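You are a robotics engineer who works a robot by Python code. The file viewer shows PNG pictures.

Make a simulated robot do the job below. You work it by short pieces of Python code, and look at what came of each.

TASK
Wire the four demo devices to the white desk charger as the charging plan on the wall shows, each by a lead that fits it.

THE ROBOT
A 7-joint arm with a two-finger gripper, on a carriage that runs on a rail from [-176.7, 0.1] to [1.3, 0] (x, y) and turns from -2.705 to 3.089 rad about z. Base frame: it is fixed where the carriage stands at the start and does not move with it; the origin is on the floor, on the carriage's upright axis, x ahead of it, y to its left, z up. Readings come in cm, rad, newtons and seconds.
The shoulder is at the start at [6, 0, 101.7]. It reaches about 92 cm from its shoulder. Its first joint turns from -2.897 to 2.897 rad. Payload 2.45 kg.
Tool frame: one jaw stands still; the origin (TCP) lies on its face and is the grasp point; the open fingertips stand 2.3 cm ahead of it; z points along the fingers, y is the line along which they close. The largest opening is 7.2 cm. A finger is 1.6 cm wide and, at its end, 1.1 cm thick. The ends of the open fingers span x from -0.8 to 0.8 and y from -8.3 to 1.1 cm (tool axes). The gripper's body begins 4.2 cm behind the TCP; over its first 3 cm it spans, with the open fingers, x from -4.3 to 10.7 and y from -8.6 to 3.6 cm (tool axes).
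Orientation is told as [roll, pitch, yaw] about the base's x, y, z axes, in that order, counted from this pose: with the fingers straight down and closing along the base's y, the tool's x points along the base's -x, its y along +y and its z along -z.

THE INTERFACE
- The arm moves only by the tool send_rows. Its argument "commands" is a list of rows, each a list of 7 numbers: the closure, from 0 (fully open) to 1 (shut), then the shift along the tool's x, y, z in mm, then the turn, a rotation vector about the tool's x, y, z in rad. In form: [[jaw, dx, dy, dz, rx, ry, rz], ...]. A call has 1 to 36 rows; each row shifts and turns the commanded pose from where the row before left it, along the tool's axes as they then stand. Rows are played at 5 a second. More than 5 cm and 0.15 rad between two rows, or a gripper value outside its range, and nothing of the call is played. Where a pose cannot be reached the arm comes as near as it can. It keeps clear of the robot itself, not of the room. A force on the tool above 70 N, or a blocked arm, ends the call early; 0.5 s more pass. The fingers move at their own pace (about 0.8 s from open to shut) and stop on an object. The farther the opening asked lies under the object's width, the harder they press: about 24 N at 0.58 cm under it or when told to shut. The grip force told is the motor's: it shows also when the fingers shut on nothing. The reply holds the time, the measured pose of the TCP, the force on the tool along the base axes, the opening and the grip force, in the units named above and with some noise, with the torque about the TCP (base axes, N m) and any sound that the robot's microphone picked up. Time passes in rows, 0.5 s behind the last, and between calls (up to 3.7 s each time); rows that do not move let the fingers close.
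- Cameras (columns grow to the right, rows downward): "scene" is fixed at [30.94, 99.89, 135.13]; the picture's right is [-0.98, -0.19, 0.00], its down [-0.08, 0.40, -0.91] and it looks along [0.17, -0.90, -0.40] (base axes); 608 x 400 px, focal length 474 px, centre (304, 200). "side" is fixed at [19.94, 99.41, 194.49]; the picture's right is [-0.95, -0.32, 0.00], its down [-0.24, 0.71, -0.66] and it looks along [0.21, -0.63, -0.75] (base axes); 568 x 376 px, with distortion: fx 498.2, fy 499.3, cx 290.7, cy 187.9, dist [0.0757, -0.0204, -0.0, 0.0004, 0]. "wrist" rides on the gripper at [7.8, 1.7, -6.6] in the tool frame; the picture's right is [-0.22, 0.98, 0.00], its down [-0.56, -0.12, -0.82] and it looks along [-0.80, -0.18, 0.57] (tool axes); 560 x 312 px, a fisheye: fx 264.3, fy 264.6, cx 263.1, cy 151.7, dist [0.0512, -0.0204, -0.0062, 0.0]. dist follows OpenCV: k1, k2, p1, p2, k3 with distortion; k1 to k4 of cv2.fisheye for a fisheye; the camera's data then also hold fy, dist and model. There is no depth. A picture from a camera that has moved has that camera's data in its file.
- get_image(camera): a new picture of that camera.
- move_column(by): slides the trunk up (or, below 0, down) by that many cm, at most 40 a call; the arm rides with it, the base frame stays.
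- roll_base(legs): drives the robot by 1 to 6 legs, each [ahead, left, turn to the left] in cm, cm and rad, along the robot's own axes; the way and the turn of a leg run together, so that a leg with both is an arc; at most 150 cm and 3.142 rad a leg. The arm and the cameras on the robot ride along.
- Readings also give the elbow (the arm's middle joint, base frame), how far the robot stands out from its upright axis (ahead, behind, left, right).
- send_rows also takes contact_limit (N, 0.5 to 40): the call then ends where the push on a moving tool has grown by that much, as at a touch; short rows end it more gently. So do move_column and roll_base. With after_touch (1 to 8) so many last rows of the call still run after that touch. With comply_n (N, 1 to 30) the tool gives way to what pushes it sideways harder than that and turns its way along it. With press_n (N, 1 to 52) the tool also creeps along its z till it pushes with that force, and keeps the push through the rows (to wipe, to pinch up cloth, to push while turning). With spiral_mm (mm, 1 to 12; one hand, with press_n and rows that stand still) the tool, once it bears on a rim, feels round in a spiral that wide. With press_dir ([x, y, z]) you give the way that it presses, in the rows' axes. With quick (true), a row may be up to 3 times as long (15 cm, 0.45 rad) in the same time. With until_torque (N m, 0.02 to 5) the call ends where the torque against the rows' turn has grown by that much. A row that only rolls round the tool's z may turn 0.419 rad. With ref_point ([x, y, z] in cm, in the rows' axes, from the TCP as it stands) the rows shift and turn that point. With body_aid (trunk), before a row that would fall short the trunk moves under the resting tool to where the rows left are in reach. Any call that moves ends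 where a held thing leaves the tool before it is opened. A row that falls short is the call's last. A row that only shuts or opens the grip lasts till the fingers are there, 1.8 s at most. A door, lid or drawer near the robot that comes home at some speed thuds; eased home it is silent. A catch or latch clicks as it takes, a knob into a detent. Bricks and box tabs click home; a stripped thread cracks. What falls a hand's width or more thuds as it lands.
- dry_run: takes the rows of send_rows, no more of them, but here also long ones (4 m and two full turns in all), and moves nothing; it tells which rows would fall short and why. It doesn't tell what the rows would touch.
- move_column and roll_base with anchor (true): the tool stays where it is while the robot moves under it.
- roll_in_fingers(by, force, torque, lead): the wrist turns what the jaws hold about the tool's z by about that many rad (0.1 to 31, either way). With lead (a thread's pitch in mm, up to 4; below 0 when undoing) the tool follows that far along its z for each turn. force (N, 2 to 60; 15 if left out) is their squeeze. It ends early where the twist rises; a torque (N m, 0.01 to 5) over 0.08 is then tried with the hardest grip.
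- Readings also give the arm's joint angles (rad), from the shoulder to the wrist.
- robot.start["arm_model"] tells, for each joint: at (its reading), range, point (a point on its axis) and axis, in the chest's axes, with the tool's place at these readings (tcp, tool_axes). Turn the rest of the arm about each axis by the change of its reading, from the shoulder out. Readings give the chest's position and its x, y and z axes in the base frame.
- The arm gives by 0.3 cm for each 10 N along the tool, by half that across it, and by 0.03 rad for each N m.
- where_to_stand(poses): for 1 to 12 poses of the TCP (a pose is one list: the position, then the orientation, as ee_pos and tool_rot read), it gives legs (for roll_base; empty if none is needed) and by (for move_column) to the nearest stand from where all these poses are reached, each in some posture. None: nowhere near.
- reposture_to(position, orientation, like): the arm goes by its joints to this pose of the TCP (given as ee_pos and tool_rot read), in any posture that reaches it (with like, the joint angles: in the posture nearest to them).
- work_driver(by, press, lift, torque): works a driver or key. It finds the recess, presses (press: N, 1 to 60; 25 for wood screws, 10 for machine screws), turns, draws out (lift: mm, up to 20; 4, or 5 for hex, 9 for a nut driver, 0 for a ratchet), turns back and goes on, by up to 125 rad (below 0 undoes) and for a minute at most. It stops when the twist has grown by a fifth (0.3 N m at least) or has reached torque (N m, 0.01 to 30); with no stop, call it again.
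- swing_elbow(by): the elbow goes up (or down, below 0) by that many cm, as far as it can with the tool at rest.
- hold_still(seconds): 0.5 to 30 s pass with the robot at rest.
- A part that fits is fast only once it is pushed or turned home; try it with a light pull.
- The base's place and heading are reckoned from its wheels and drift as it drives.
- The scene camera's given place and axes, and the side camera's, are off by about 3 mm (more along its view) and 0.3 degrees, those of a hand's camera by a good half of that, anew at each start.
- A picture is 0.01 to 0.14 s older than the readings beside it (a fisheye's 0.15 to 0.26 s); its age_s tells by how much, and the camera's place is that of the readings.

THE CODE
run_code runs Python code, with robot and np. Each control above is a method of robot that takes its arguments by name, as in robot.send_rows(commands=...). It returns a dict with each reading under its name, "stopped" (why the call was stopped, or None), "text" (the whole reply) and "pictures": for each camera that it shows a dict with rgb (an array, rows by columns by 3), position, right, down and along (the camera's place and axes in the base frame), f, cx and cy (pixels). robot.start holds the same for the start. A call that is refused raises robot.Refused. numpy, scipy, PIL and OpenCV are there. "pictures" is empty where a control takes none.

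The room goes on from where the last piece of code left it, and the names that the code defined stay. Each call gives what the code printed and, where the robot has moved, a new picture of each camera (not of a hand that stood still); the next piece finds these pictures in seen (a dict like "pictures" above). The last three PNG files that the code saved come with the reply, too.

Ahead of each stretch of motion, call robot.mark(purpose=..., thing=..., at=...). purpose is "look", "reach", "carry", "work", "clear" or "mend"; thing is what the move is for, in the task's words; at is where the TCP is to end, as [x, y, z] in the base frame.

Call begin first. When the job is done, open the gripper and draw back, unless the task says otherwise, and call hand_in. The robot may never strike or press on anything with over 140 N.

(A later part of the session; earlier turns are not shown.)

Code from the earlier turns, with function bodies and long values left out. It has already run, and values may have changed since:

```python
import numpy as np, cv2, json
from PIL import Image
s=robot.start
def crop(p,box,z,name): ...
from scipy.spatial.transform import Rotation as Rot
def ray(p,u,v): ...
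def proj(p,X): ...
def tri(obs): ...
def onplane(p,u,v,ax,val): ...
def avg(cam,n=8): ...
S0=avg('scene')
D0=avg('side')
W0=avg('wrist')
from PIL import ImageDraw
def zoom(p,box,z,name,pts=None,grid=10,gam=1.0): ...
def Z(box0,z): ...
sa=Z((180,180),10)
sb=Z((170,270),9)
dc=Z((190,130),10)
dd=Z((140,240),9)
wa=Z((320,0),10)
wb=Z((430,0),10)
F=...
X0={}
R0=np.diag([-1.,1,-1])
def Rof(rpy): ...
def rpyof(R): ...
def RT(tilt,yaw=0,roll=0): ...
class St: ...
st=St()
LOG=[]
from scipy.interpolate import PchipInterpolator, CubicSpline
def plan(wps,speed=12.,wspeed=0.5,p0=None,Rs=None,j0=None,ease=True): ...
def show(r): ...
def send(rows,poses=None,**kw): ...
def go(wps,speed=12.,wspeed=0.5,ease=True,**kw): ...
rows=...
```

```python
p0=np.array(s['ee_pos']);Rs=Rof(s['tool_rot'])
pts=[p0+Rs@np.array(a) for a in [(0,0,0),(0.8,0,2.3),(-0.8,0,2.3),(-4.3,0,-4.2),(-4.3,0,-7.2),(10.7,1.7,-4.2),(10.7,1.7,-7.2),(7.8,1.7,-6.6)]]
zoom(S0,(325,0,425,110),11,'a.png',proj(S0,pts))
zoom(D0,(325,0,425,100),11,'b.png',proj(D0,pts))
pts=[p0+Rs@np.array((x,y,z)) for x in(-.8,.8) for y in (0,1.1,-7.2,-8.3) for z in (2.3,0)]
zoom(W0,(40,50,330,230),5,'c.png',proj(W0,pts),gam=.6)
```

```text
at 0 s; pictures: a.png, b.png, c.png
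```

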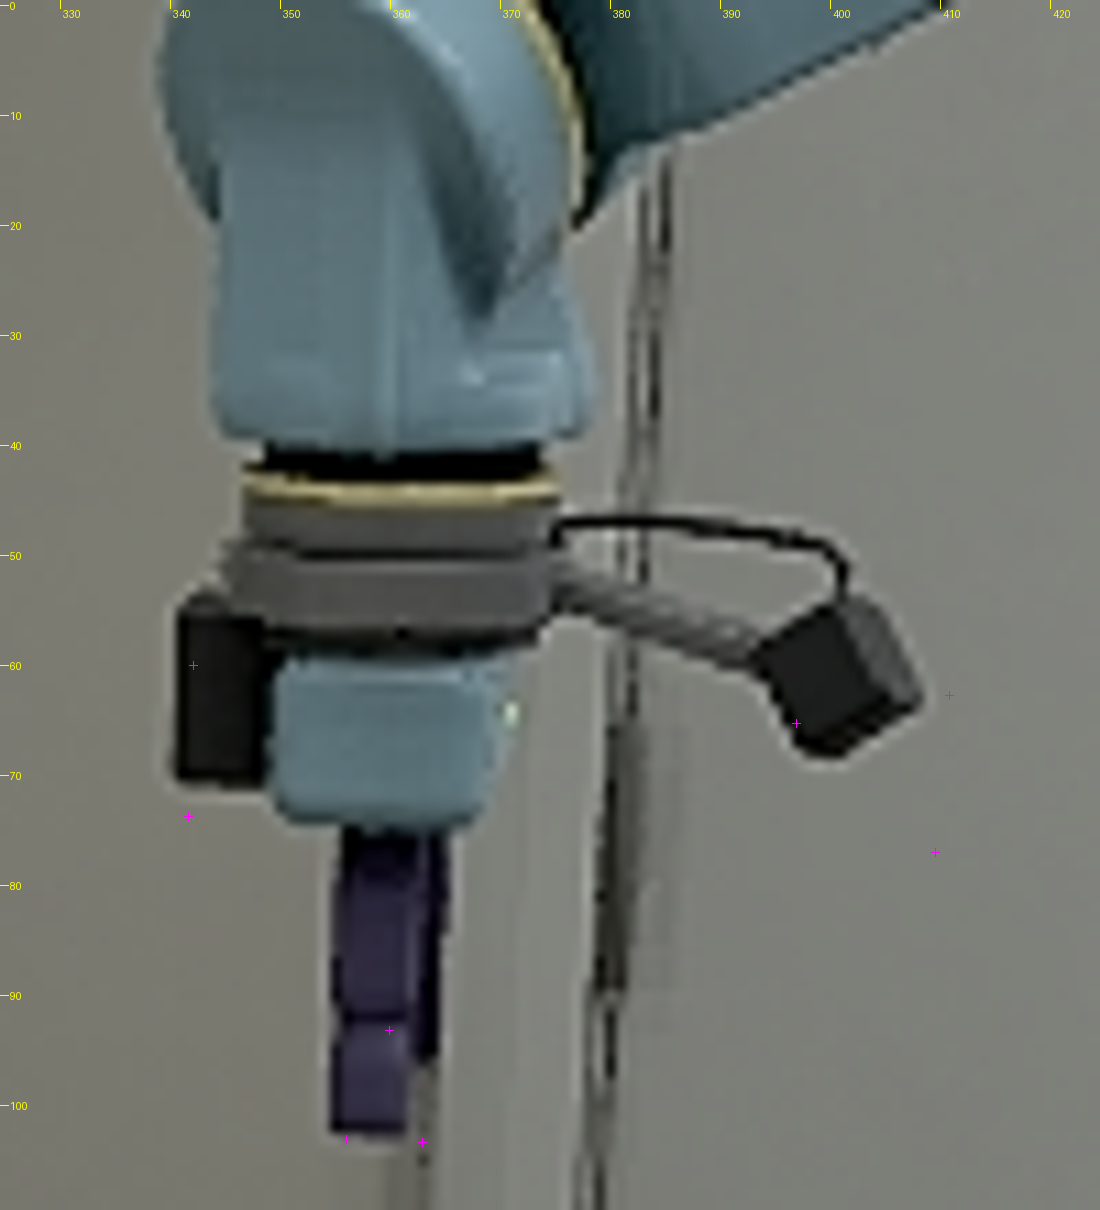

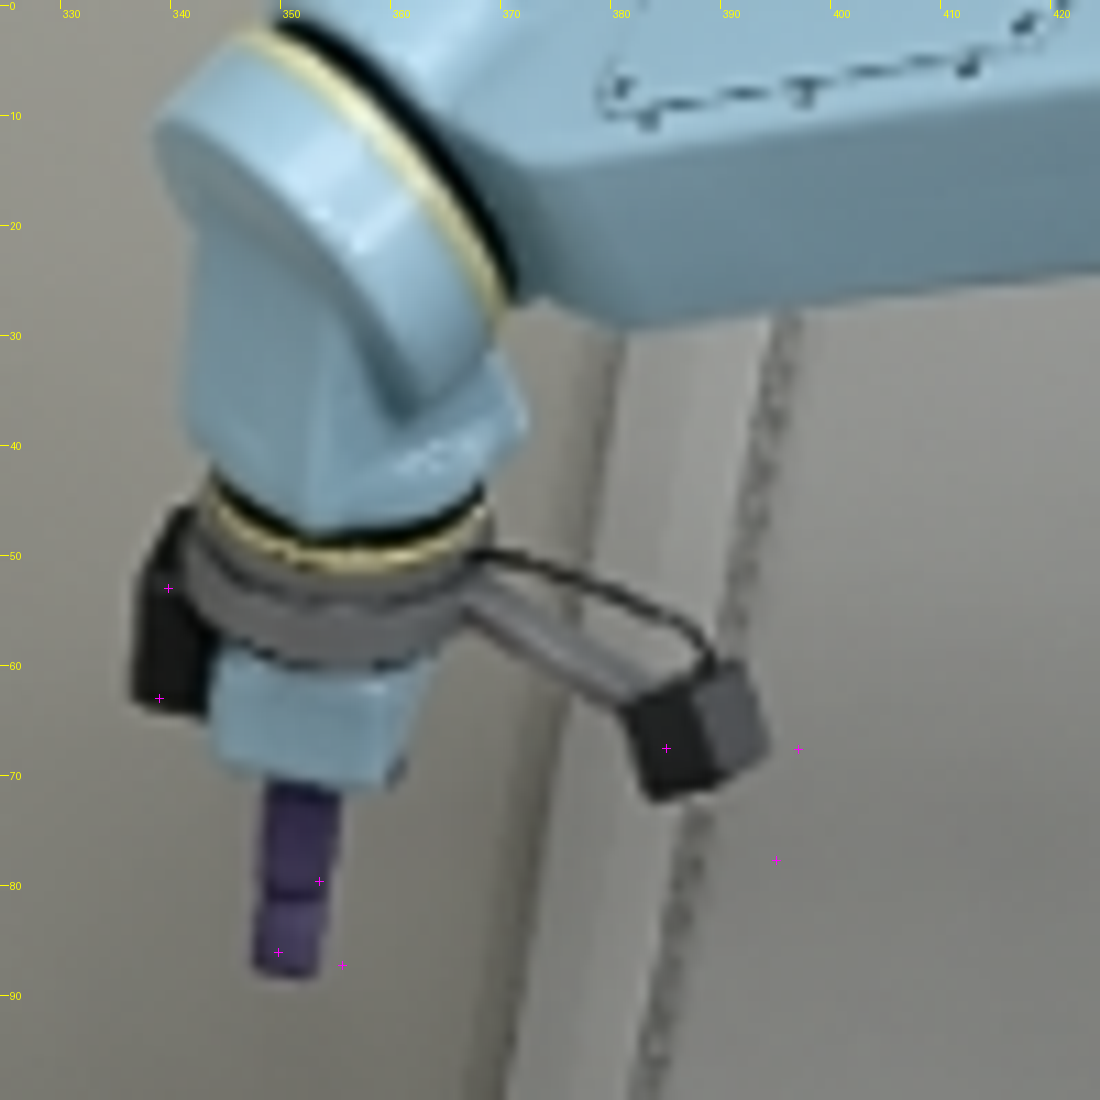

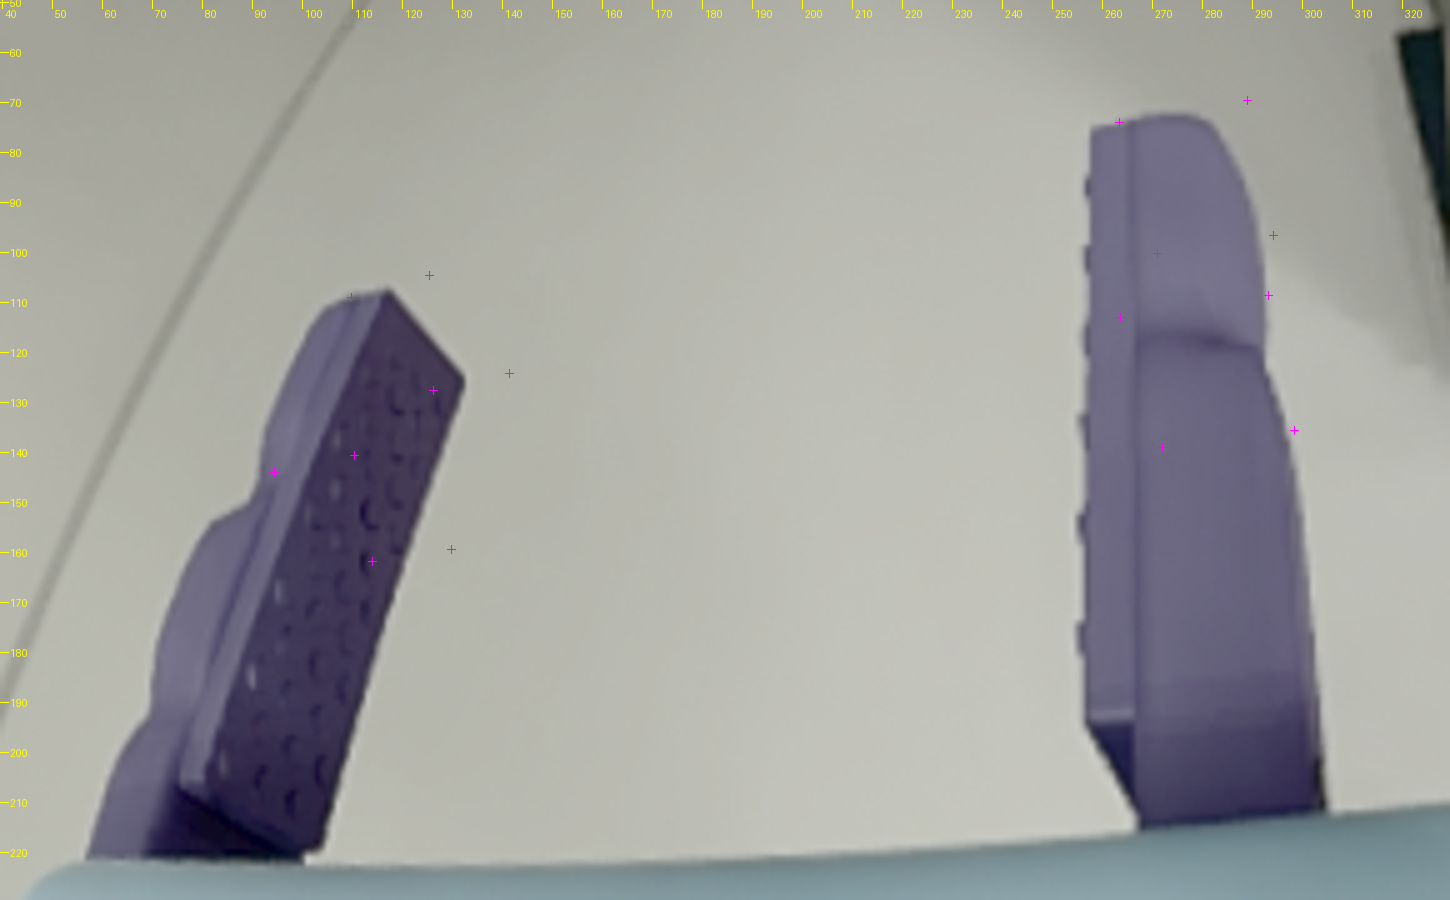

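```python
robot.mark(purpose='look',thing='sockets of the devices and plugs of the leads',at=[50,0,93.5])
r=go([((46,-5,101),RT(9),0.2),((50,0,93.5),RT(15),0.4)],speed=14)
VW={}
def shot(name,n=6):
    p=avg('wrist',n); rr=[robot.get_image(camera='wrist') for i in range(1)]
    VW[name]=p; return p
r2=robot.get_image(camera='wrist'); print({k:v for k,v in r2.items() if k!='pictures'})
w=shot('a1')
zoom(w,(270,0,560,170),5,'a.png')
```

```text
t 2.8 pos [49.87, -0.16, 93.31] rot [  0.23 -15.07  -0.11] F [-0.4, -0.2, 0.0] T [0.0, -0.01, -0.03] w 4.32 g 0.0 stop None 
{'stopped': None, 'text': 'taken', 'taken': ''}
at 3 s; pictures: scene, wrist, side, a.png
```

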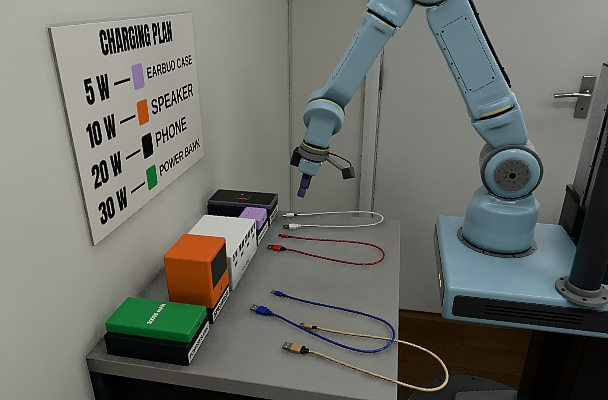

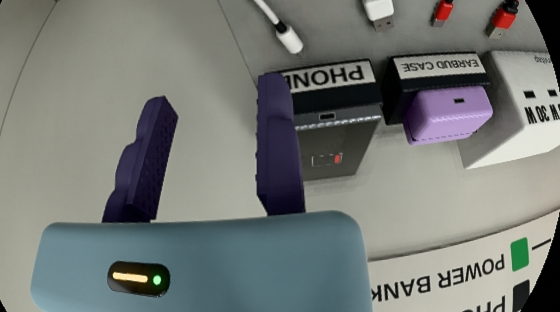

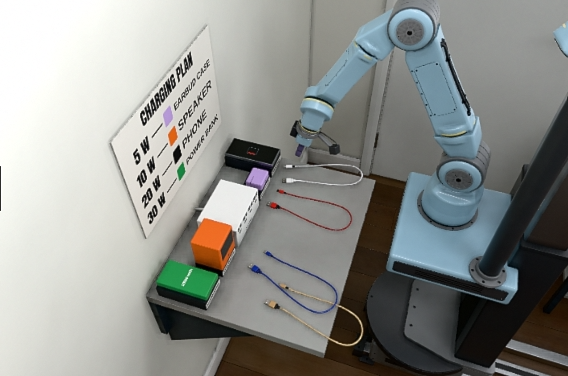

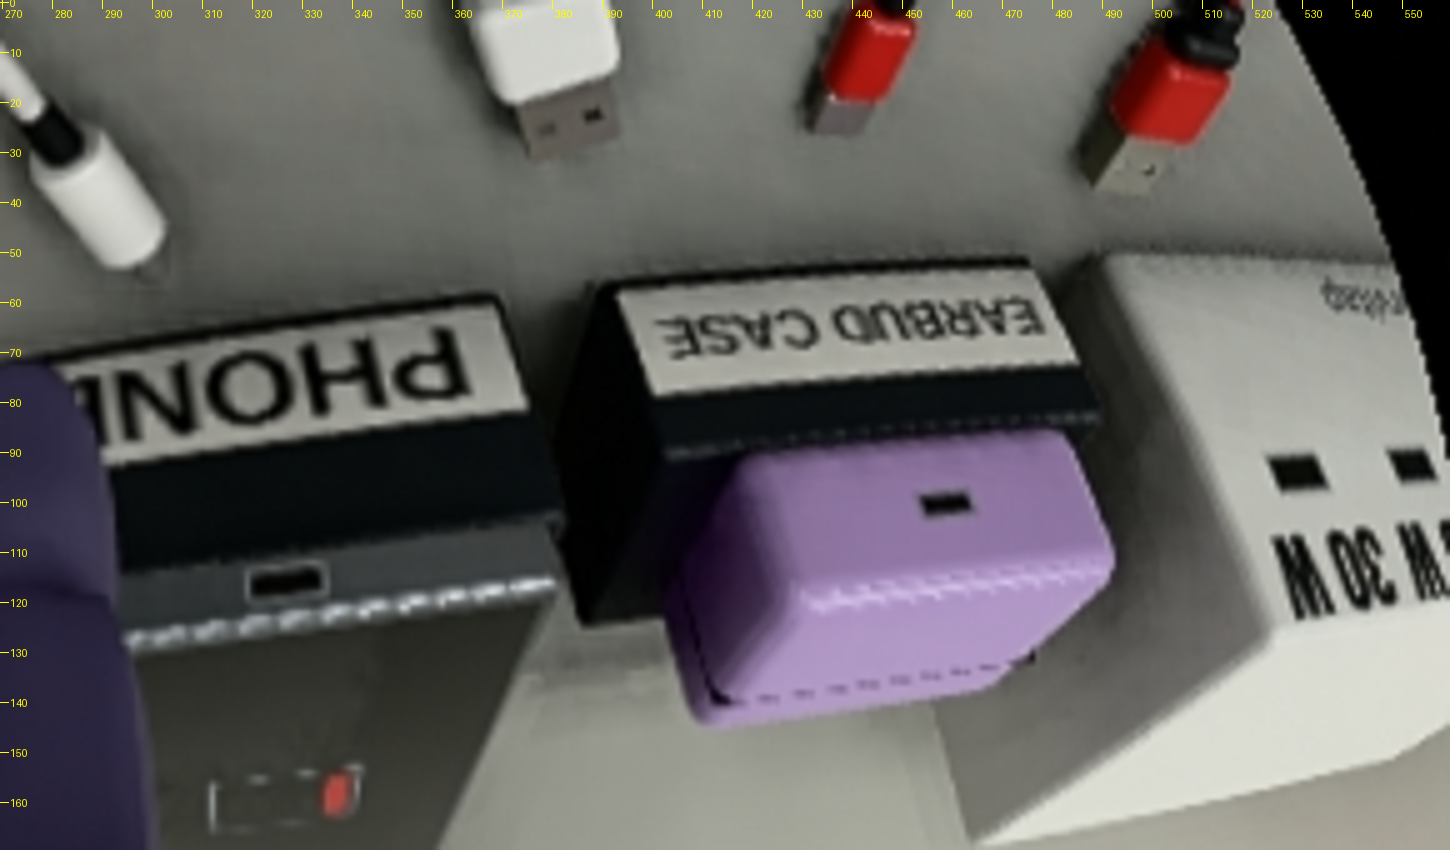

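```python
CT=np.array([7.8,1.7,-6.6])
w0=s['pictures']['wrist']
CR=Rs.T@np.array([w0['right'],w0['down'],w0['along']]).T
print(CR, Rs.T@(w0['position']-p0))
for rr in (r,):
    ww=rr['pictures'].get('wrist') if rr.get('pictures') else None
    print(ww and ww['position'])
L=[robot.get_image(camera='wrist')['pictures']['wrist'] for i in range(3)]
for l in L: print(l['position'],l['right'],l['along'])
print(VW['a1']['position'])
def rect(p,o,ex,ey,wx,wy,ppc=100,gam=1.,ticks=True,interp=cv2.INTER_CUBIC,raw=False):
    """view of plane centred at o; ex right, ey down"""
    o=np.array(o,float);ex=np.array(ex,float);ey=np.array(ey,float)
    a=(np.arange(int(wx*ppc))+.5)/ppc-wx/2; b=(np.arange(int(wy*ppc))+.5)/ppc-wy/2
    X=o+a[None,:,None]*ex+b[:,None,None]*ey
    uv=proj(p,X).astype(np.float32)
    im=cv2.remap(p['rgb'].astype(np.float32),uv[...,0],uv[...,1],interp)
    if raw: return im
    im=(255*np.clip(im/255.,0,1)**gam).astype(np.uint8)
    im=Image.fromarray(im); d=ImageDraw.Draw(im)
    if ticks:
        i=np.argmax(abs(ex));j=np.argmax(abs(ey)); stp=0.5 if ppc>=70 else (1 if ppc>=25 else 5)
        for v in np.arange(np.ceil((o[i]-wx/2)/stp)*stp,o[i]+wx/2,stp):
            x=((v-o[i])/ex[i]+wx/2)*ppc; d.line([x,0,x,8],fill=(255,255,0)); d.text((x-8,9),'%g'%v,fill=(255,255,0))
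        for v in np.arange(np.ceil((o[j]-wy/2)/stp)*stp,o[j]+wy/2,stp):
            y=((v-o[j])/ey[j]+wy/2)*ppc; d.line([0,y,8,y],fill=(255,255,0)); d.text((10,y-5),'%g'%v,fill=(255,255,0))
    return im
def face(p,y,z=90.3,wx=3,wy=2,ppc=150,x=56.6,**k): return rect(p,(x,y,z),(0,-1,0),(0,0,-1),wx,wy,ppc,**k)
def top(p,x,y,z=86.6,wx=4,wy=5,ppc=100,**k): return rect(p,(x,y,z),(0,-1,0),(-1,0,0),wx,wy,ppc,**k)
def sheet(ims,name,cols=3):
    W=max(i.width for i in ims);H=max(i.height for i in ims);n=len(ims);cols=min(cols,n)
    o=Image.new('RGB',((W+4)*cols,(H+4)*(-(-n//cols))))
    for k,i in enumerate(ims): o.paste(i,((k%cols)*(W+4),(k//cols)*(H+4)))
    o.save(name)
w=VW['a1']
sheet([face(w,2.7,gam=.6),face(w,12.1,gam=.7),face(w,19.9,gam=.7)],'a.png')
sheet([top(w,53.4,1.1),top(w,52.3,6.6),top(w,52.4,11.1)],'b.png')
```

```text
[[-2.19400190e-01 -5.58680420e-01 -7.99872900e-01]
 [ 9.75599593e-01 -1.26219796e-01 -1.79327410e-01]
 [-8.94999991e-04 -8.19733280e-01  5.72680027e-01]] [ 7.72668614  1.53331695 -6.68381331]
None
[40.81  1.56 97.79] [0.2124 0.9753 0.0597] [ 0.9207 -0.1793 -0.3469]
[40.81  1.56 97.79] [0.2124 0.9753 0.0597] [ 0.9207 -0.1793 -0.3469]
[40.81  1.56 97.79] [0.2124 0.9753 0.0597] [ 0.9207 -0.1793 -0.3469]
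[40.81  1.56 97.79]
at 3 s; pictures: a.png, b.png
```

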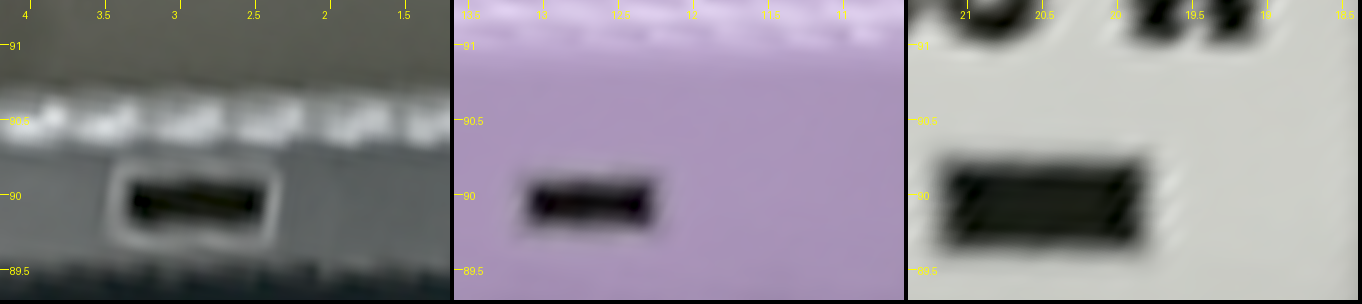

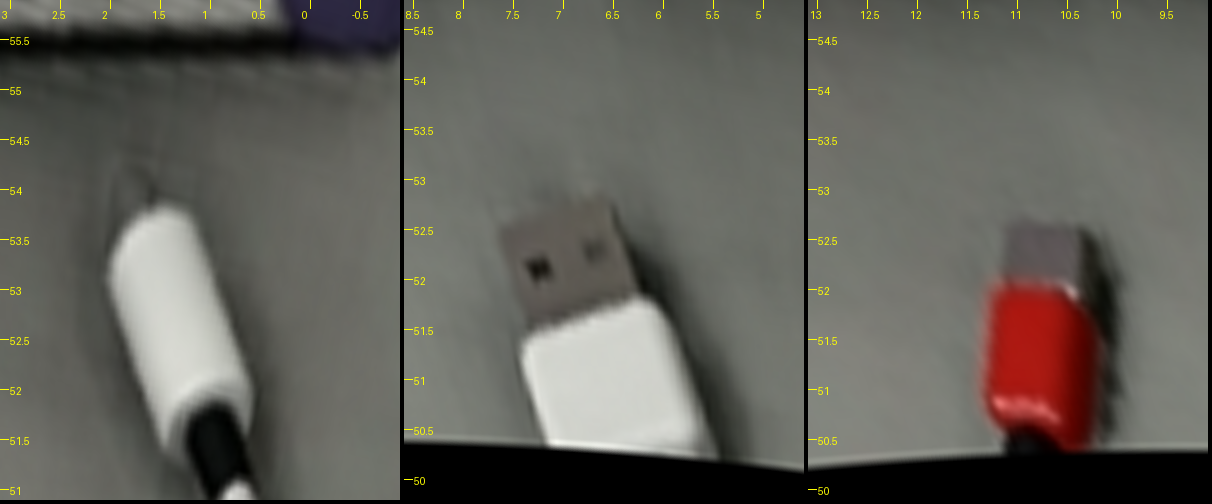

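```python
for i in range(4):
    q=robot.hold_still(seconds=0.5); show(q)
    l=robot.get_image(camera='wrist')['pictures']['wrist']
    Rc=np.array([l['right'],l['down'],l['along']]).T; Rt=Rc@CR.T
    print('   cam->',(l['position']-Rt@CT).round(2),np.degrees(rpyof(Rt)).round(2), q['joint angles'])
print(q['text'])
```

```text
t 3.3 pos [49.85, -0.17, 93.34] rot [  0.23 -15.13  -0.11] F [-0.4, -1.1, 0.2] T [0.03, 0.01, -0.03] w 4.32 g 0.0 stop None 
   cam-> [50.03 -0.15 93.46] [  0.14 -15.02  -0.08] [0.096, 0.414, 0.113, 2.213, -0.244, 0.297, 0.086]
t 3.8 pos [49.86, -0.18, 93.35] rot [  0.23 -15.13  -0.11] F [0.0, -0.2, -0.1] T [-0.03, -0.01, 0.01] w 4.32 g 0.0 stop None 
   cam-> [50.03 -0.16 93.47] [  0.14 -15.02  -0.08] [0.096, 0.414, 0.113, 2.213, -0.244, 0.298, 0.086]
t 4.3 pos [49.86, -0.17, 93.35] rot [  0.23 -15.13  -0.11] F [0.0, 0.6, 0.1] T [0.0, -0.02, -0.02] w 4.32 g 0.0 stop None 
   cam-> [50.03 -0.15 93.47] [  0.13 -15.02  -0.07] [0.096, 0.414, 0.113, 2.211, -0.244, 0.298, 0.086]
t 4.8 pos [49.86, -0.18, 93.35] rot [  0.23 -15.13  -0.11] F [-0.3, 0.6, -0.2] T [0.02, 0.01, 0.02] w 4.32 g 0.1 stop None 
   cam-> [50.03 -0.16 93.47] [  0.14 -15.02  -0.08] [0.096, 0.414, 0.113, 2.211, -0.244, 0.298, 0.086]
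clock: 4.8
ee_pos: [49.86, -0.18, 93.35]
tool_rot: [0.004, -0.264, -0.002]
ft_force: [-0.3, 0.6, -0.2]
mean force: [0.32, 0.05, 0.02]
torque: [0.02, 0.01, 0.02]
gripper_width: 4.32
grip_force: 0.1
joint angles: [0.096, 0.414, 0.113, 2.211, -0.244, 0.298, 0.086]
elbow: [25.82, -1.56, 137.2]
trunk travel left (down, up): [-50.0, 9.0]
robot x, y, heading: [-0.02, -0.02, 0.005]
stands out: [52.8, 197.7, 23.9, 21.9]
chest position: [-0.01, -0.01, 101.67]
chest axes: [[1.0, 0.0, 0.0], [0.0, 1.0, 0.0], [0.0, 0.0, 1.0]]
at 5 s; pictures: scene, wrist, side
```

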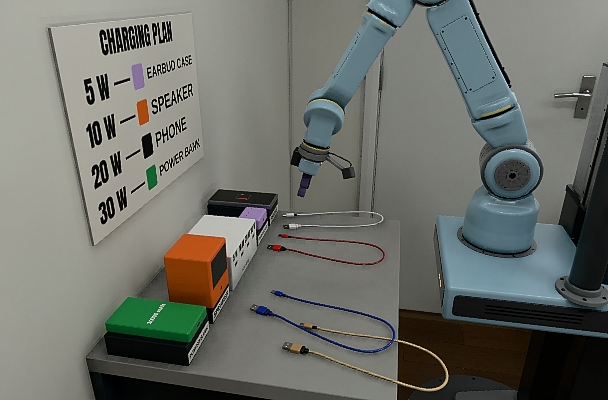

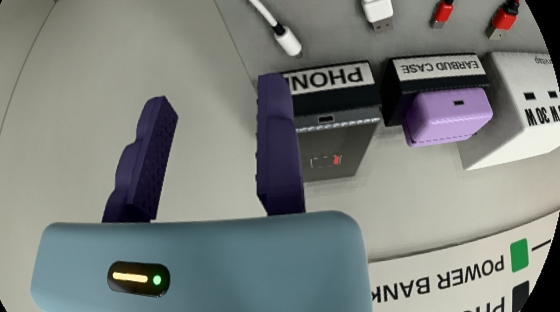

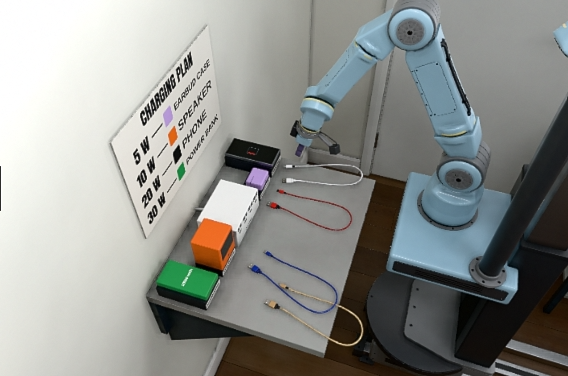

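```python
def shot(name,n=6,fixed=False):
    p=avg('wrist',n); p['ee']=np.array(st.last['ee_pos']); p['eR']=Rof(st.last['tool_rot']); p['q']=st.last['joint angles']; p['cmd']=(st.p.copy(),st.R.copy()); p['w']=st.last['gripper_width']
    Rc=np.array([p['right'],p['down'],p['along']]).T; U,_,Vt=np.linalg.svd(Rc@CR.T); Rt=U@Vt
    p['cp']=p['position']-Rt@CT; p['cR']=Rt
    print(name,'cam->',p['cp'].round(2),np.degrees(rpyof(Rt)).round(2),'diff',(p['cp']-p['ee']).round(2),'cmd',st.p.round(2))
    if fixed: p['S']=avg('scene',2); p['D']=avg('side',2)
    VW[name]=p; return p
def go(wps,speed=12.,wspeed=0.5,ease=True,still=2,**kw):
    rows,poses=plan(wps,speed,wspeed,ease=ease)
    for i in range(still): rows.append([rows[-1][0],0,0,0,0,0,0]); poses.append(poses[-1])
    assert len(rows)<=36,len(rows)
    return send(rows,poses,**kw)
st.last=q
shot('a1',fixed=True)
VW['a0']=W0; W0['ee']=np.array(s['ee_pos']); W0['eR']=Rof(s['tool_rot'])
robot.mark(purpose='look',thing='sockets of the devices and plugs of the leads',at=[49.5,9.5,93])
r=go([((49.5,9.5,93),RT(15),0.4)],speed=12)
w=shot('a2',fixed=True)
zoom(w,(270,0,560,170),5,'a.png')
```

```text
a1 cam-> [50.03 -0.16 93.47] [  0.14 -15.02  -0.08] diff [0.17 0.02 0.12] cmd [50.   0.  93.5]
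t 6.6 pos [49.4, 9.53, 93.11] rot [  0.23 -15.13  -0.11] F [0.2, 0.3, 0.0] T [-0.01, 0.01, 0.0] w 4.32 g 0.0 stop None 
a2 cam-> [49.6   9.38 93.12] [  0.15 -15.04  -0.04] diff [ 0.2  -0.15  0.01] cmd [49.5  9.5 93. ]
at 7 s; pictures: scene, wrist, side, a.png
```

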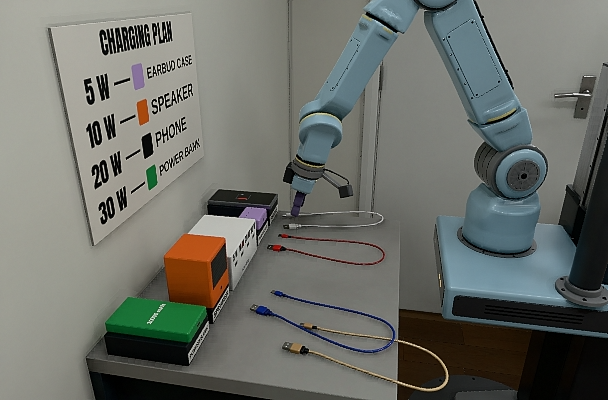

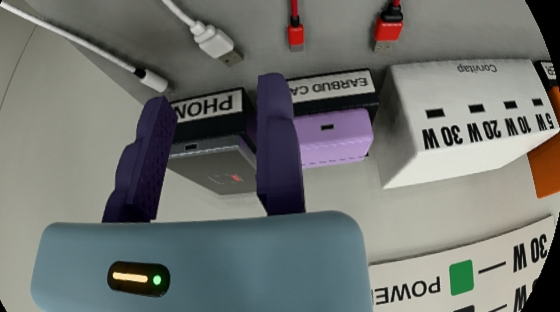

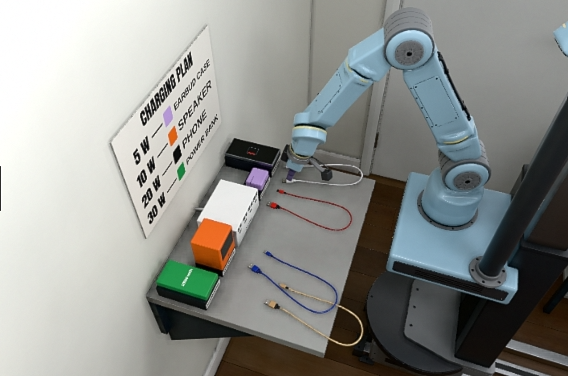

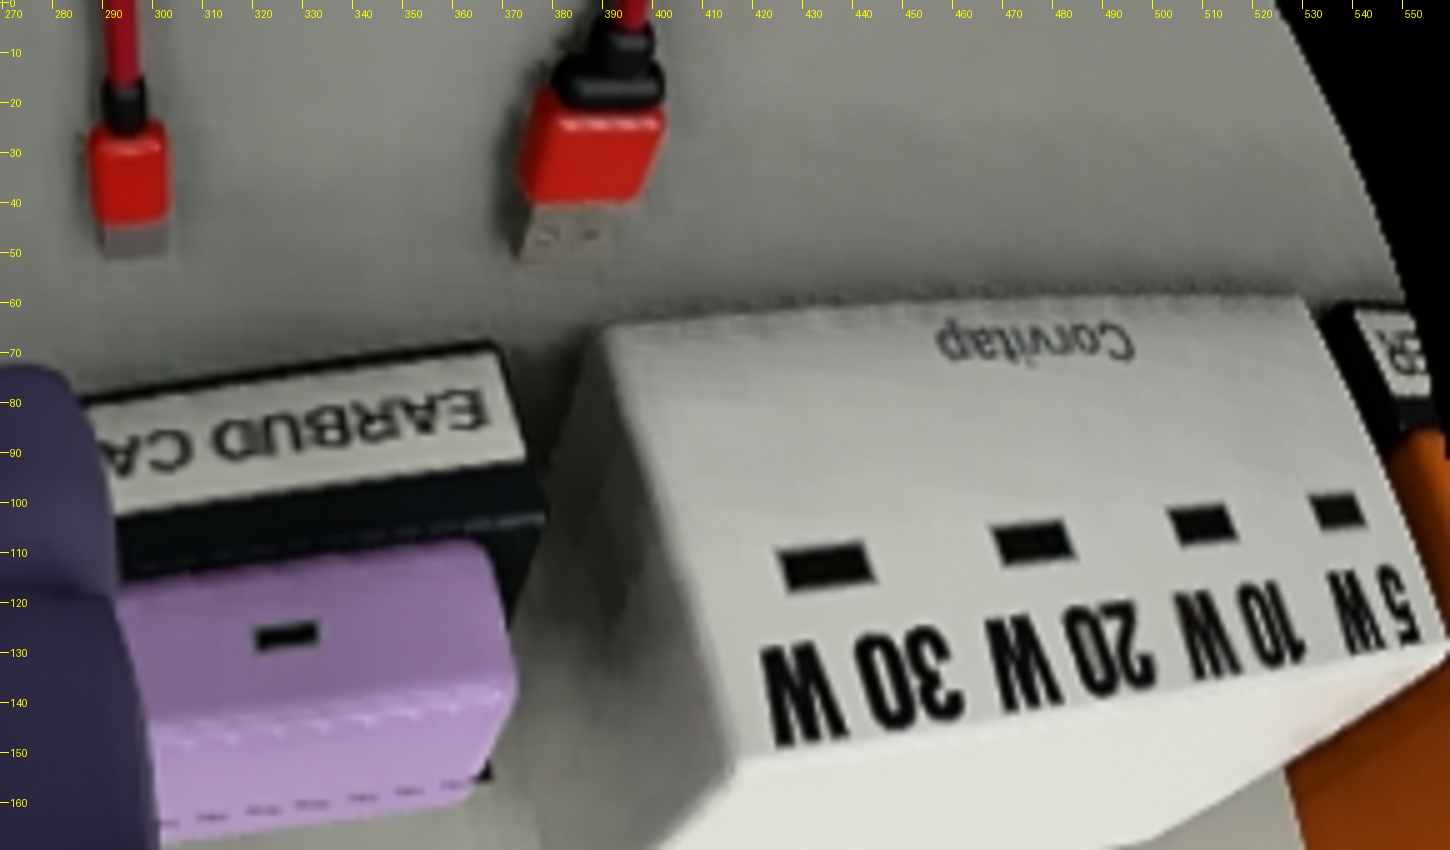

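```python
robot.mark(purpose='look',thing='ports of the charger and plugs of the leads',at=[48.5,21,93])
r=go([((48.5,21,93),RT(15),0.4)],speed=12)
w=shot('a3',fixed=True)
zoom(w,(270,0,560,170),5,'a.png')
```

```text
t 8.5 pos [48.4, 20.93, 93.21] rot [  0.23 -15.13  -0.11] F [-0.6, -0.3, -0.3] T [-0.02, 0.04, 0.02] w 4.32 g 0.1 stop None 
a3 cam-> [48.5  20.79 93.17] [  0.12 -15.01  -0.06] diff [ 0.1  -0.14 -0.04] cmd [48.5 21.  93. ]
at 9 s; pictures: scene, wrist, side, a.png
```

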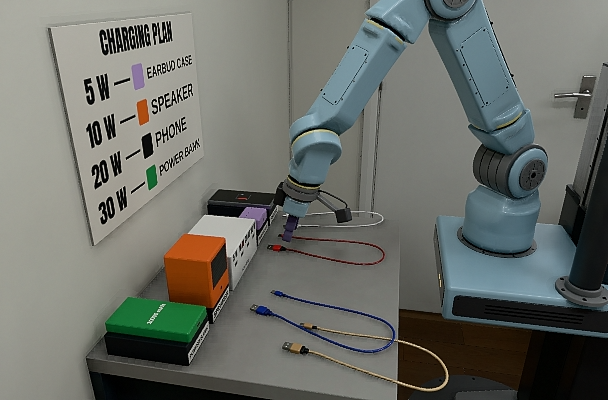

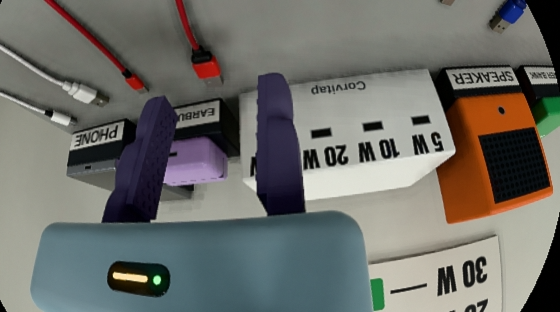

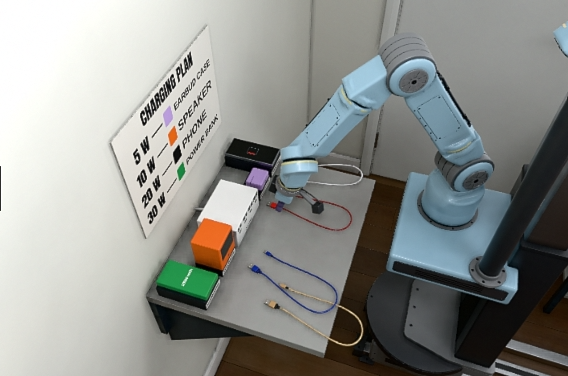

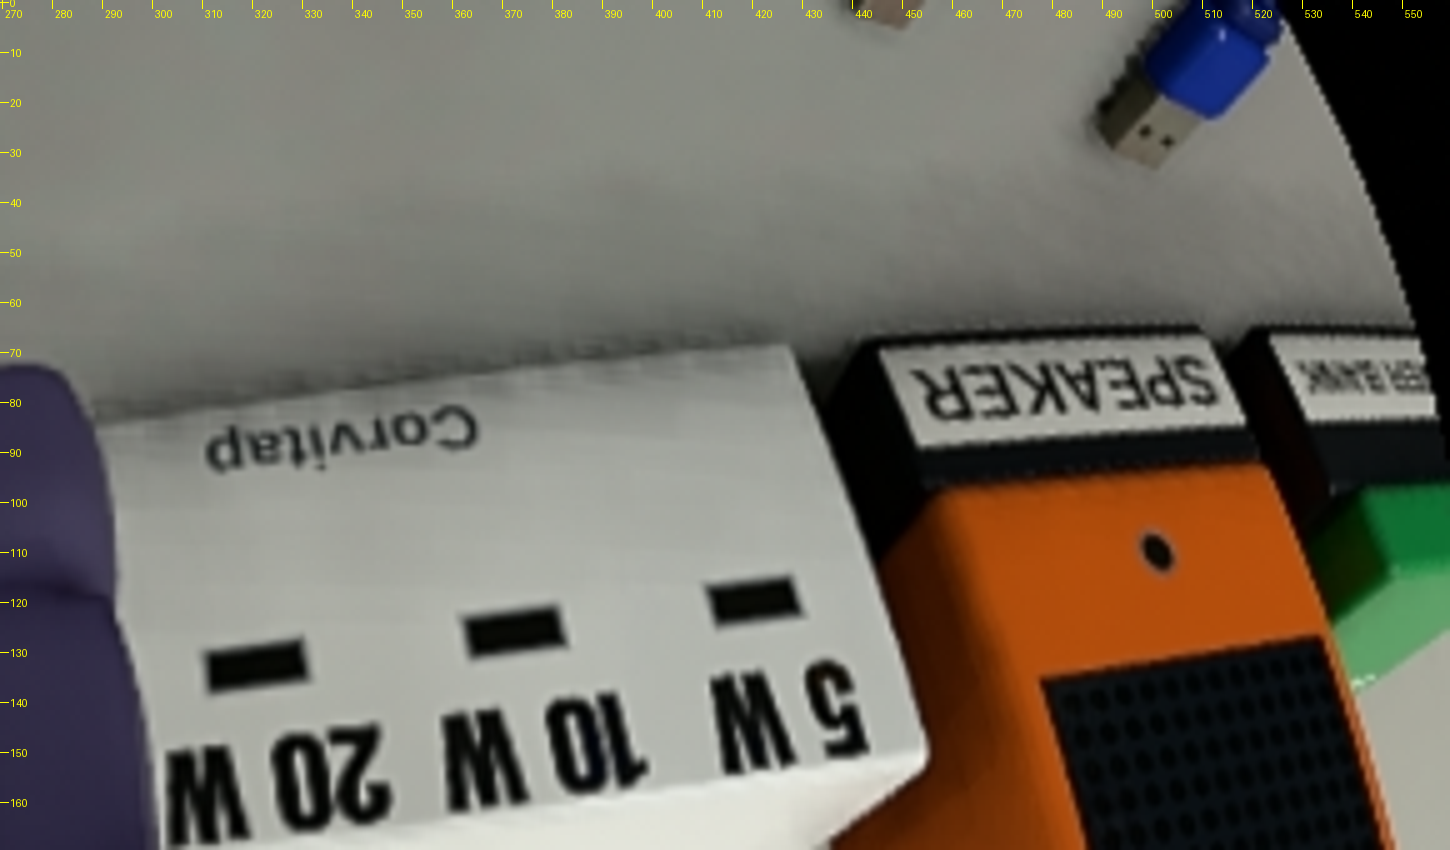

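```python
robot.mark(purpose='look',thing='plugs of the blue and gold leads',at=[44,30,93])
r=go([((44,30,93),RT(8),0.4)],speed=12)
w=shot('a4',fixed=True)
zoom(w,(270,0,560,170),5,'a.png')
```

```text
t 10.2 pos [43.83, 30.14, 93.18] rot [ 0.   -8.14 -0.11] F [-0.3, 1.0, 0.8] T [0.01, -0.05, 0.01] w 4.32 g 0.0 stop None 
a4 cam-> [43.97 30.09 93.08] [-0.04 -8.18  0.  ] diff [ 0.14 -0.05 -0.1 ] cmd [44. 30. 93.]
at 10 s; pictures: scene, wrist, side, a.png
```

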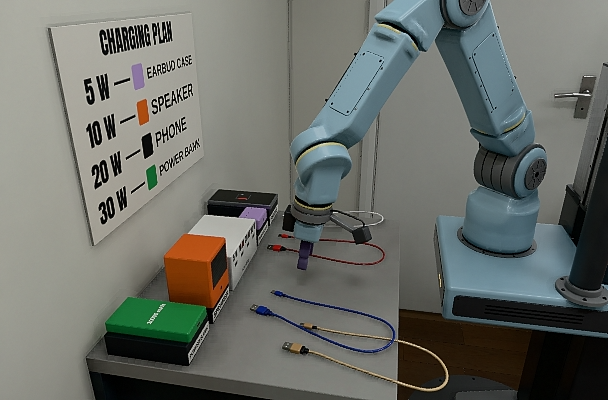

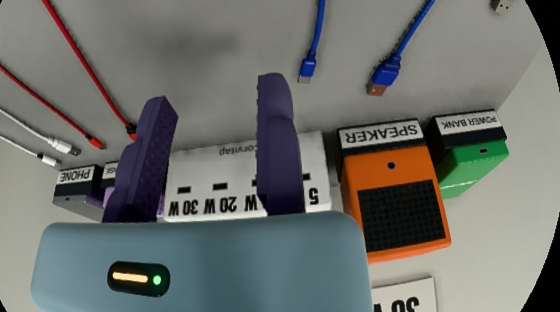

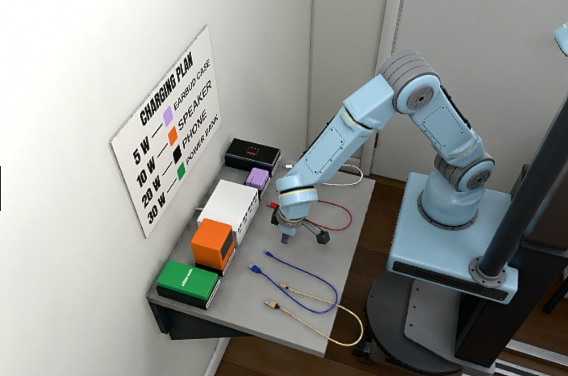

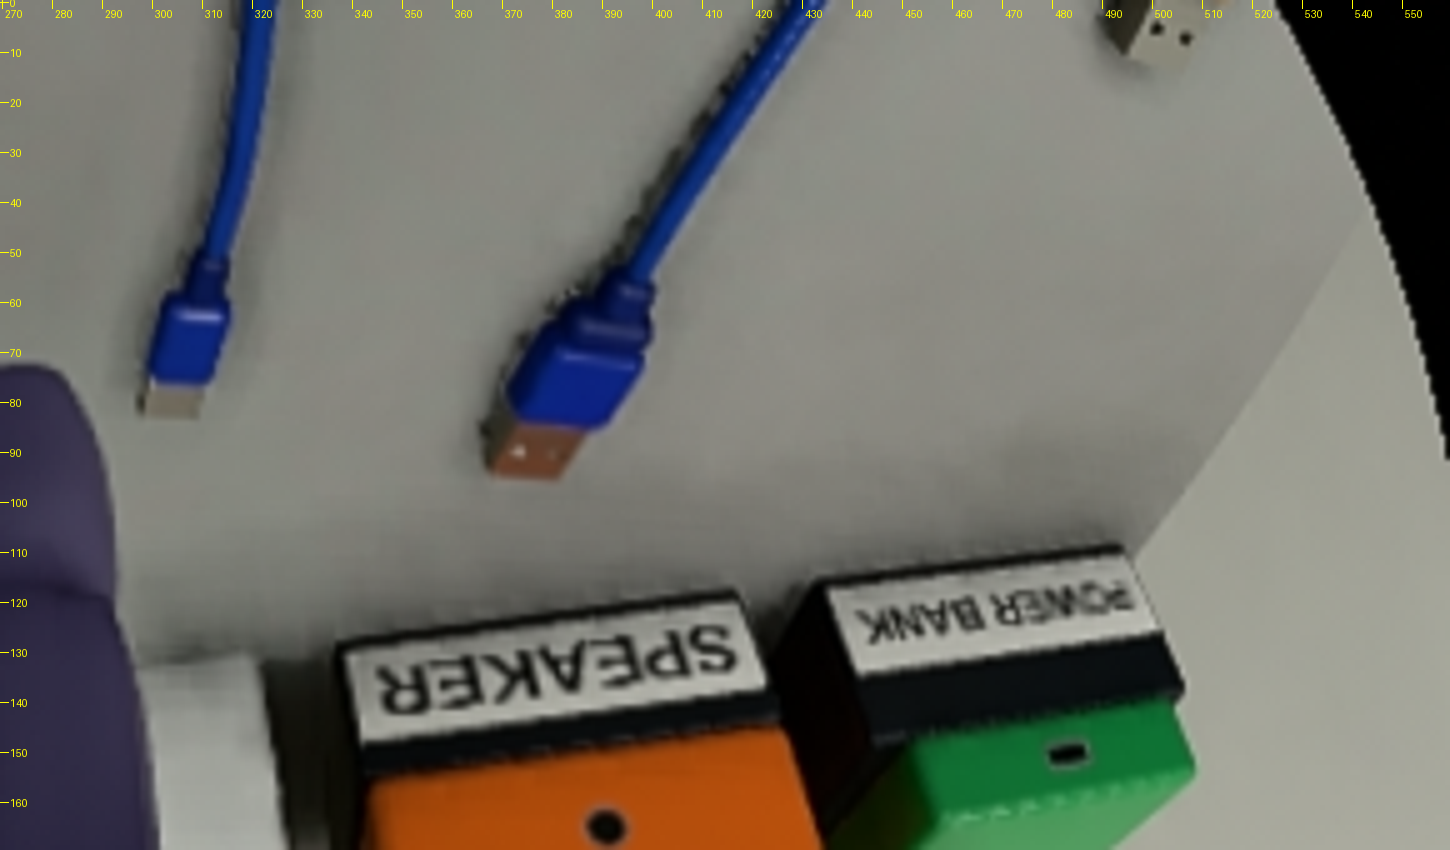

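```python
ims=[face(VW[k],25.5,z=89.8,wx=56,wy=9,ppc=26,gam=.8) for k in ['a0','a1','a2','a3','a4']]
sheet(ims,'a.png',1)
```

```text
at 10 s; pictures: a.png
```

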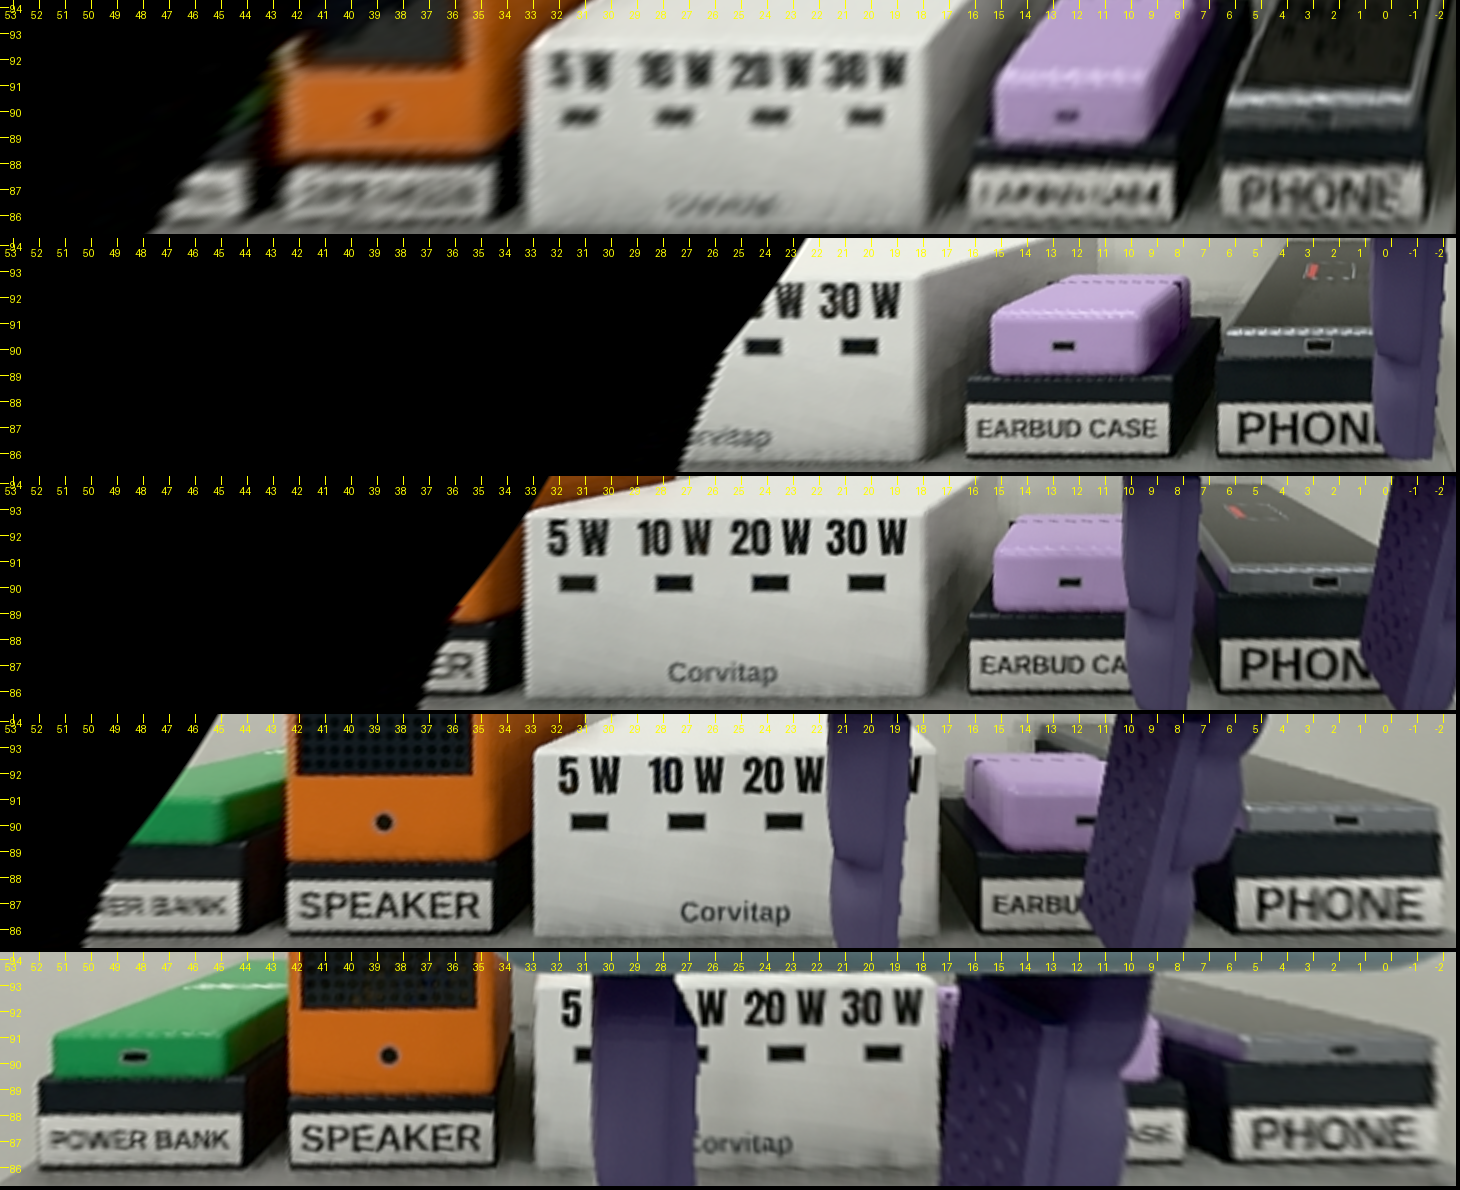

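```python
def gray(im): return im.astype(np.float32)@np.array([.3,.55,.15],np.float32)
def patch(p,X,wx,wy,ppc=40): return gray(rect(p,X,(0,-1,0),(0,0,-1),wx,wy,ppc,raw=True))
def match(ref,Xr,p,Xg,wx,wy,srch=1.2,ppc=40):
    T=cv2.GaussianBlur(patch(ref,Xr,wx,wy,ppc),(0,0),1.0); I=cv2.GaussianBlur(patch(p,Xg,wx+2*srch,wy+2*srch,ppc),(0,0),1.0)
    C=cv2.matchTemplate(I,T,cv2.TM_CCOEFF_NORMED); j,i=np.unravel_index(C.argmax(),C.shape)
    if not(0<i<C.shape[1]-1 and 0<j<C.shape[0]-1): return None,0
    di=.5*(C[j,i-1]-C[j,i+1])/(C[j,i-1]-2*C[j,i]+C[j,i+1]); dj=.5*(C[j-1,i]-C[j+1,i])/(C[j-1,i]-2*C[j,i]+C[j+1,i])
    # centre of template in I
    cx=(i+di+int(wx*ppc)/2)/ppc-(wx+2*srch)/2+(wx/2-int(wx*ppc)/2/ppc); cy=(j+dj+int(wy*ppc)/2)/ppc-(wy+2*srch)/2+(wy/2-int(wy*ppc)/2/ppc)
    X=np.array(Xg,float)+[0,-cx,-cy]
    return X,C[j,i]
PT={ # name: ref view, y,z, wx,wy
'phone':('a1',2.78,90.15,1.8,.8),'ear':('a2',12.25,90.2,1.6,1.0),'p30':('a2',20.1,90.2,2.2,1.2),'p20':('a3',23.27,90.15,2.2,1.2),'p10':('a3',27.03,90.15,2.2,1.2),'p5':('a3',30.77,90.15,2.2,1.2),
'spk':('a4',38.45,90.3,1.5,1.5),'pb':('a4',48.25,90.27,1.8,1.0),
'PH':('a1',4.7,87,2.5,1.5),'ON':('a1',2.2,87,2.3,1.5),'EA':('a1',14.8,87,2.2,1.3),'UD':('a1',12.6,87,2.,1.3),'SE':('a1',9.7,87,2,1.3),
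'30':('a2',20.9,91.9,1.9,1.6),'30W':('a2',19.1,91.9,1.4,1.6),'20':('a3',24.2,91.9,1.9,1.6),'10':('a3',27.8,91.9,1.9,1.6),'5':('a3',31.5,91.9,1.3,1.6),
'Co':('a3',26.4,86.65,2,1.2),'ap':('a3',23.8,86.65,2,1.2),'SP':('a4',40.9,87.1,2.3,1.5),'AK':('a4',38.2,87.1,2.3,1.5),'ER':('a4',35.9,87.1,2.3,1.5),'PO':('a4',50.4,87.05,2.4,1.3),'NK':('a4',45.6,87.05,2.4,1.3),
}
XF=56.25
P3={k:onplane(VW[v[0]],*proj(VW[v[0]],(56.6,v[1],v[2])),0,XF) for k,v in PT.items()}
REFUV={k:proj(VW[v[0]],P3[k]) for k,v in PT.items()}
def inimg(uv,m=6): return m<uv[0]<560-m and m<uv[1]<312-m and np.hypot(uv[0]-263,uv[1]-152)<292
OBS={}
for vn in ['a0','a1','a2','a3','a4']:
    o={}
    for k,v in PT.items():
        if vn==v[0]: o[k]=REFUV[k]; continue
        if not inimg(proj(VW[vn],P3[k])): continue
        X,c=match(VW[v[0]],P3[k],VW[vn],P3[k],v[3],v[4],srch=.7)
        if c>(.75 if vn=='a0' else .85): o[k]=proj(VW[vn],X); print(vn,k,(X-P3[k]).round(2)[1:],round(float(c),2),end=' | ')
    OBS[vn]=o; print()
```

```text
a0 ear [-0.13 -0.11] 0.9 | a0 p30 [-0.15 -0.11] 0.96 | a0 p20 [ 0.12 -0.07] 0.96 | a0 p10 [ 0.07 -0.07] 0.95 | a0 p5 [-0.   -0.07] 0.95 | a0 spk [-0.16 -0.23] 0.9 | a0 PH [-0.17  0.1 ] 0.79 | a0 ON [-0.16  0.05] 0.83 | a0 UD [-0.15  0.07] 0.77 | a0 30 [-0.18 -0.07] 0.77 | a0 30W [-0.17 -0.09] 0.84 | a0 20 [ 0.06 -0.07] 0.75 | a0 10 [ 0.01 -0.06] 0.82 | a0 5 [-0.06 -0.07] 0.78 | a0 ap [0.17 0.03] 0.76 | 
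a1 ear [ 0.03 -0.05] 1.0 | a1 p30 [ 0.05 -0.05] 1.0 | a1 30 [ 0.03 -0.05] 0.97 | a1 30W [ 0.03 -0.05] 0.97 | a1 ap [0.27 0.02] 0.87 | 
a2 p20 [0.27 0.02] 1.0 | a2 p10 [0.23 0.02] 1.0 | a2 p5 [0.18 0.02] 1.0 | a2 PH [0.1  0.05] 0.98 | a2 ON [0.12 0.06] 0.91 | a2 EA [0.09 0.05] 0.97 | a2 UD [0.09 0.05] 0.98 | a2 20 [0.24 0.  ] 0.97 | a2 10 [ 0.18 -0.  ] 0.98 | a2 5 [ 0.14 -0.  ] 0.97 | a2 Co [0.2  0.07] 0.95 | a2 ap [0.23 0.08] 0.95 | 
a3 phone [-0.6   0.03] 0.88 | a3 spk [-0.02 -0.16] 1.0 | a3 PH [-0.29 -0.02] 0.92 | a3 ON [-0.32 -0.02] 0.91 | a3 EA [-0.17 -0.02] 0.96 | a3 SP [-0.14 -0.16] 0.95 | a3 AK [-0.14 -0.17] 0.98 | a3 ER [-0.14 -0.18] 0.96 | a3 NK [-0.14 -0.13] 0.9 | 
a4 p30 [-0.24  0.2 ] 0.99 | a4 p20 [0.07 0.21] 0.99 | a4 PH [-0.05  0.26] 0.87 | a4 ON [-0.08  0.27] 0.88 | a4 SE [-0.07  0.25] 0.85 | a4 30 [-0.18  0.2 ] 0.96 | a4 30W [-0.2   0.21] 0.96 | a4 20 [0.09 0.19] 0.96 | a4 5 [0.09 0.18] 0.96 | a4 ap [0.08 0.24] 0.92 |
at 10 s; pictures: none, as the robot has not moved
```

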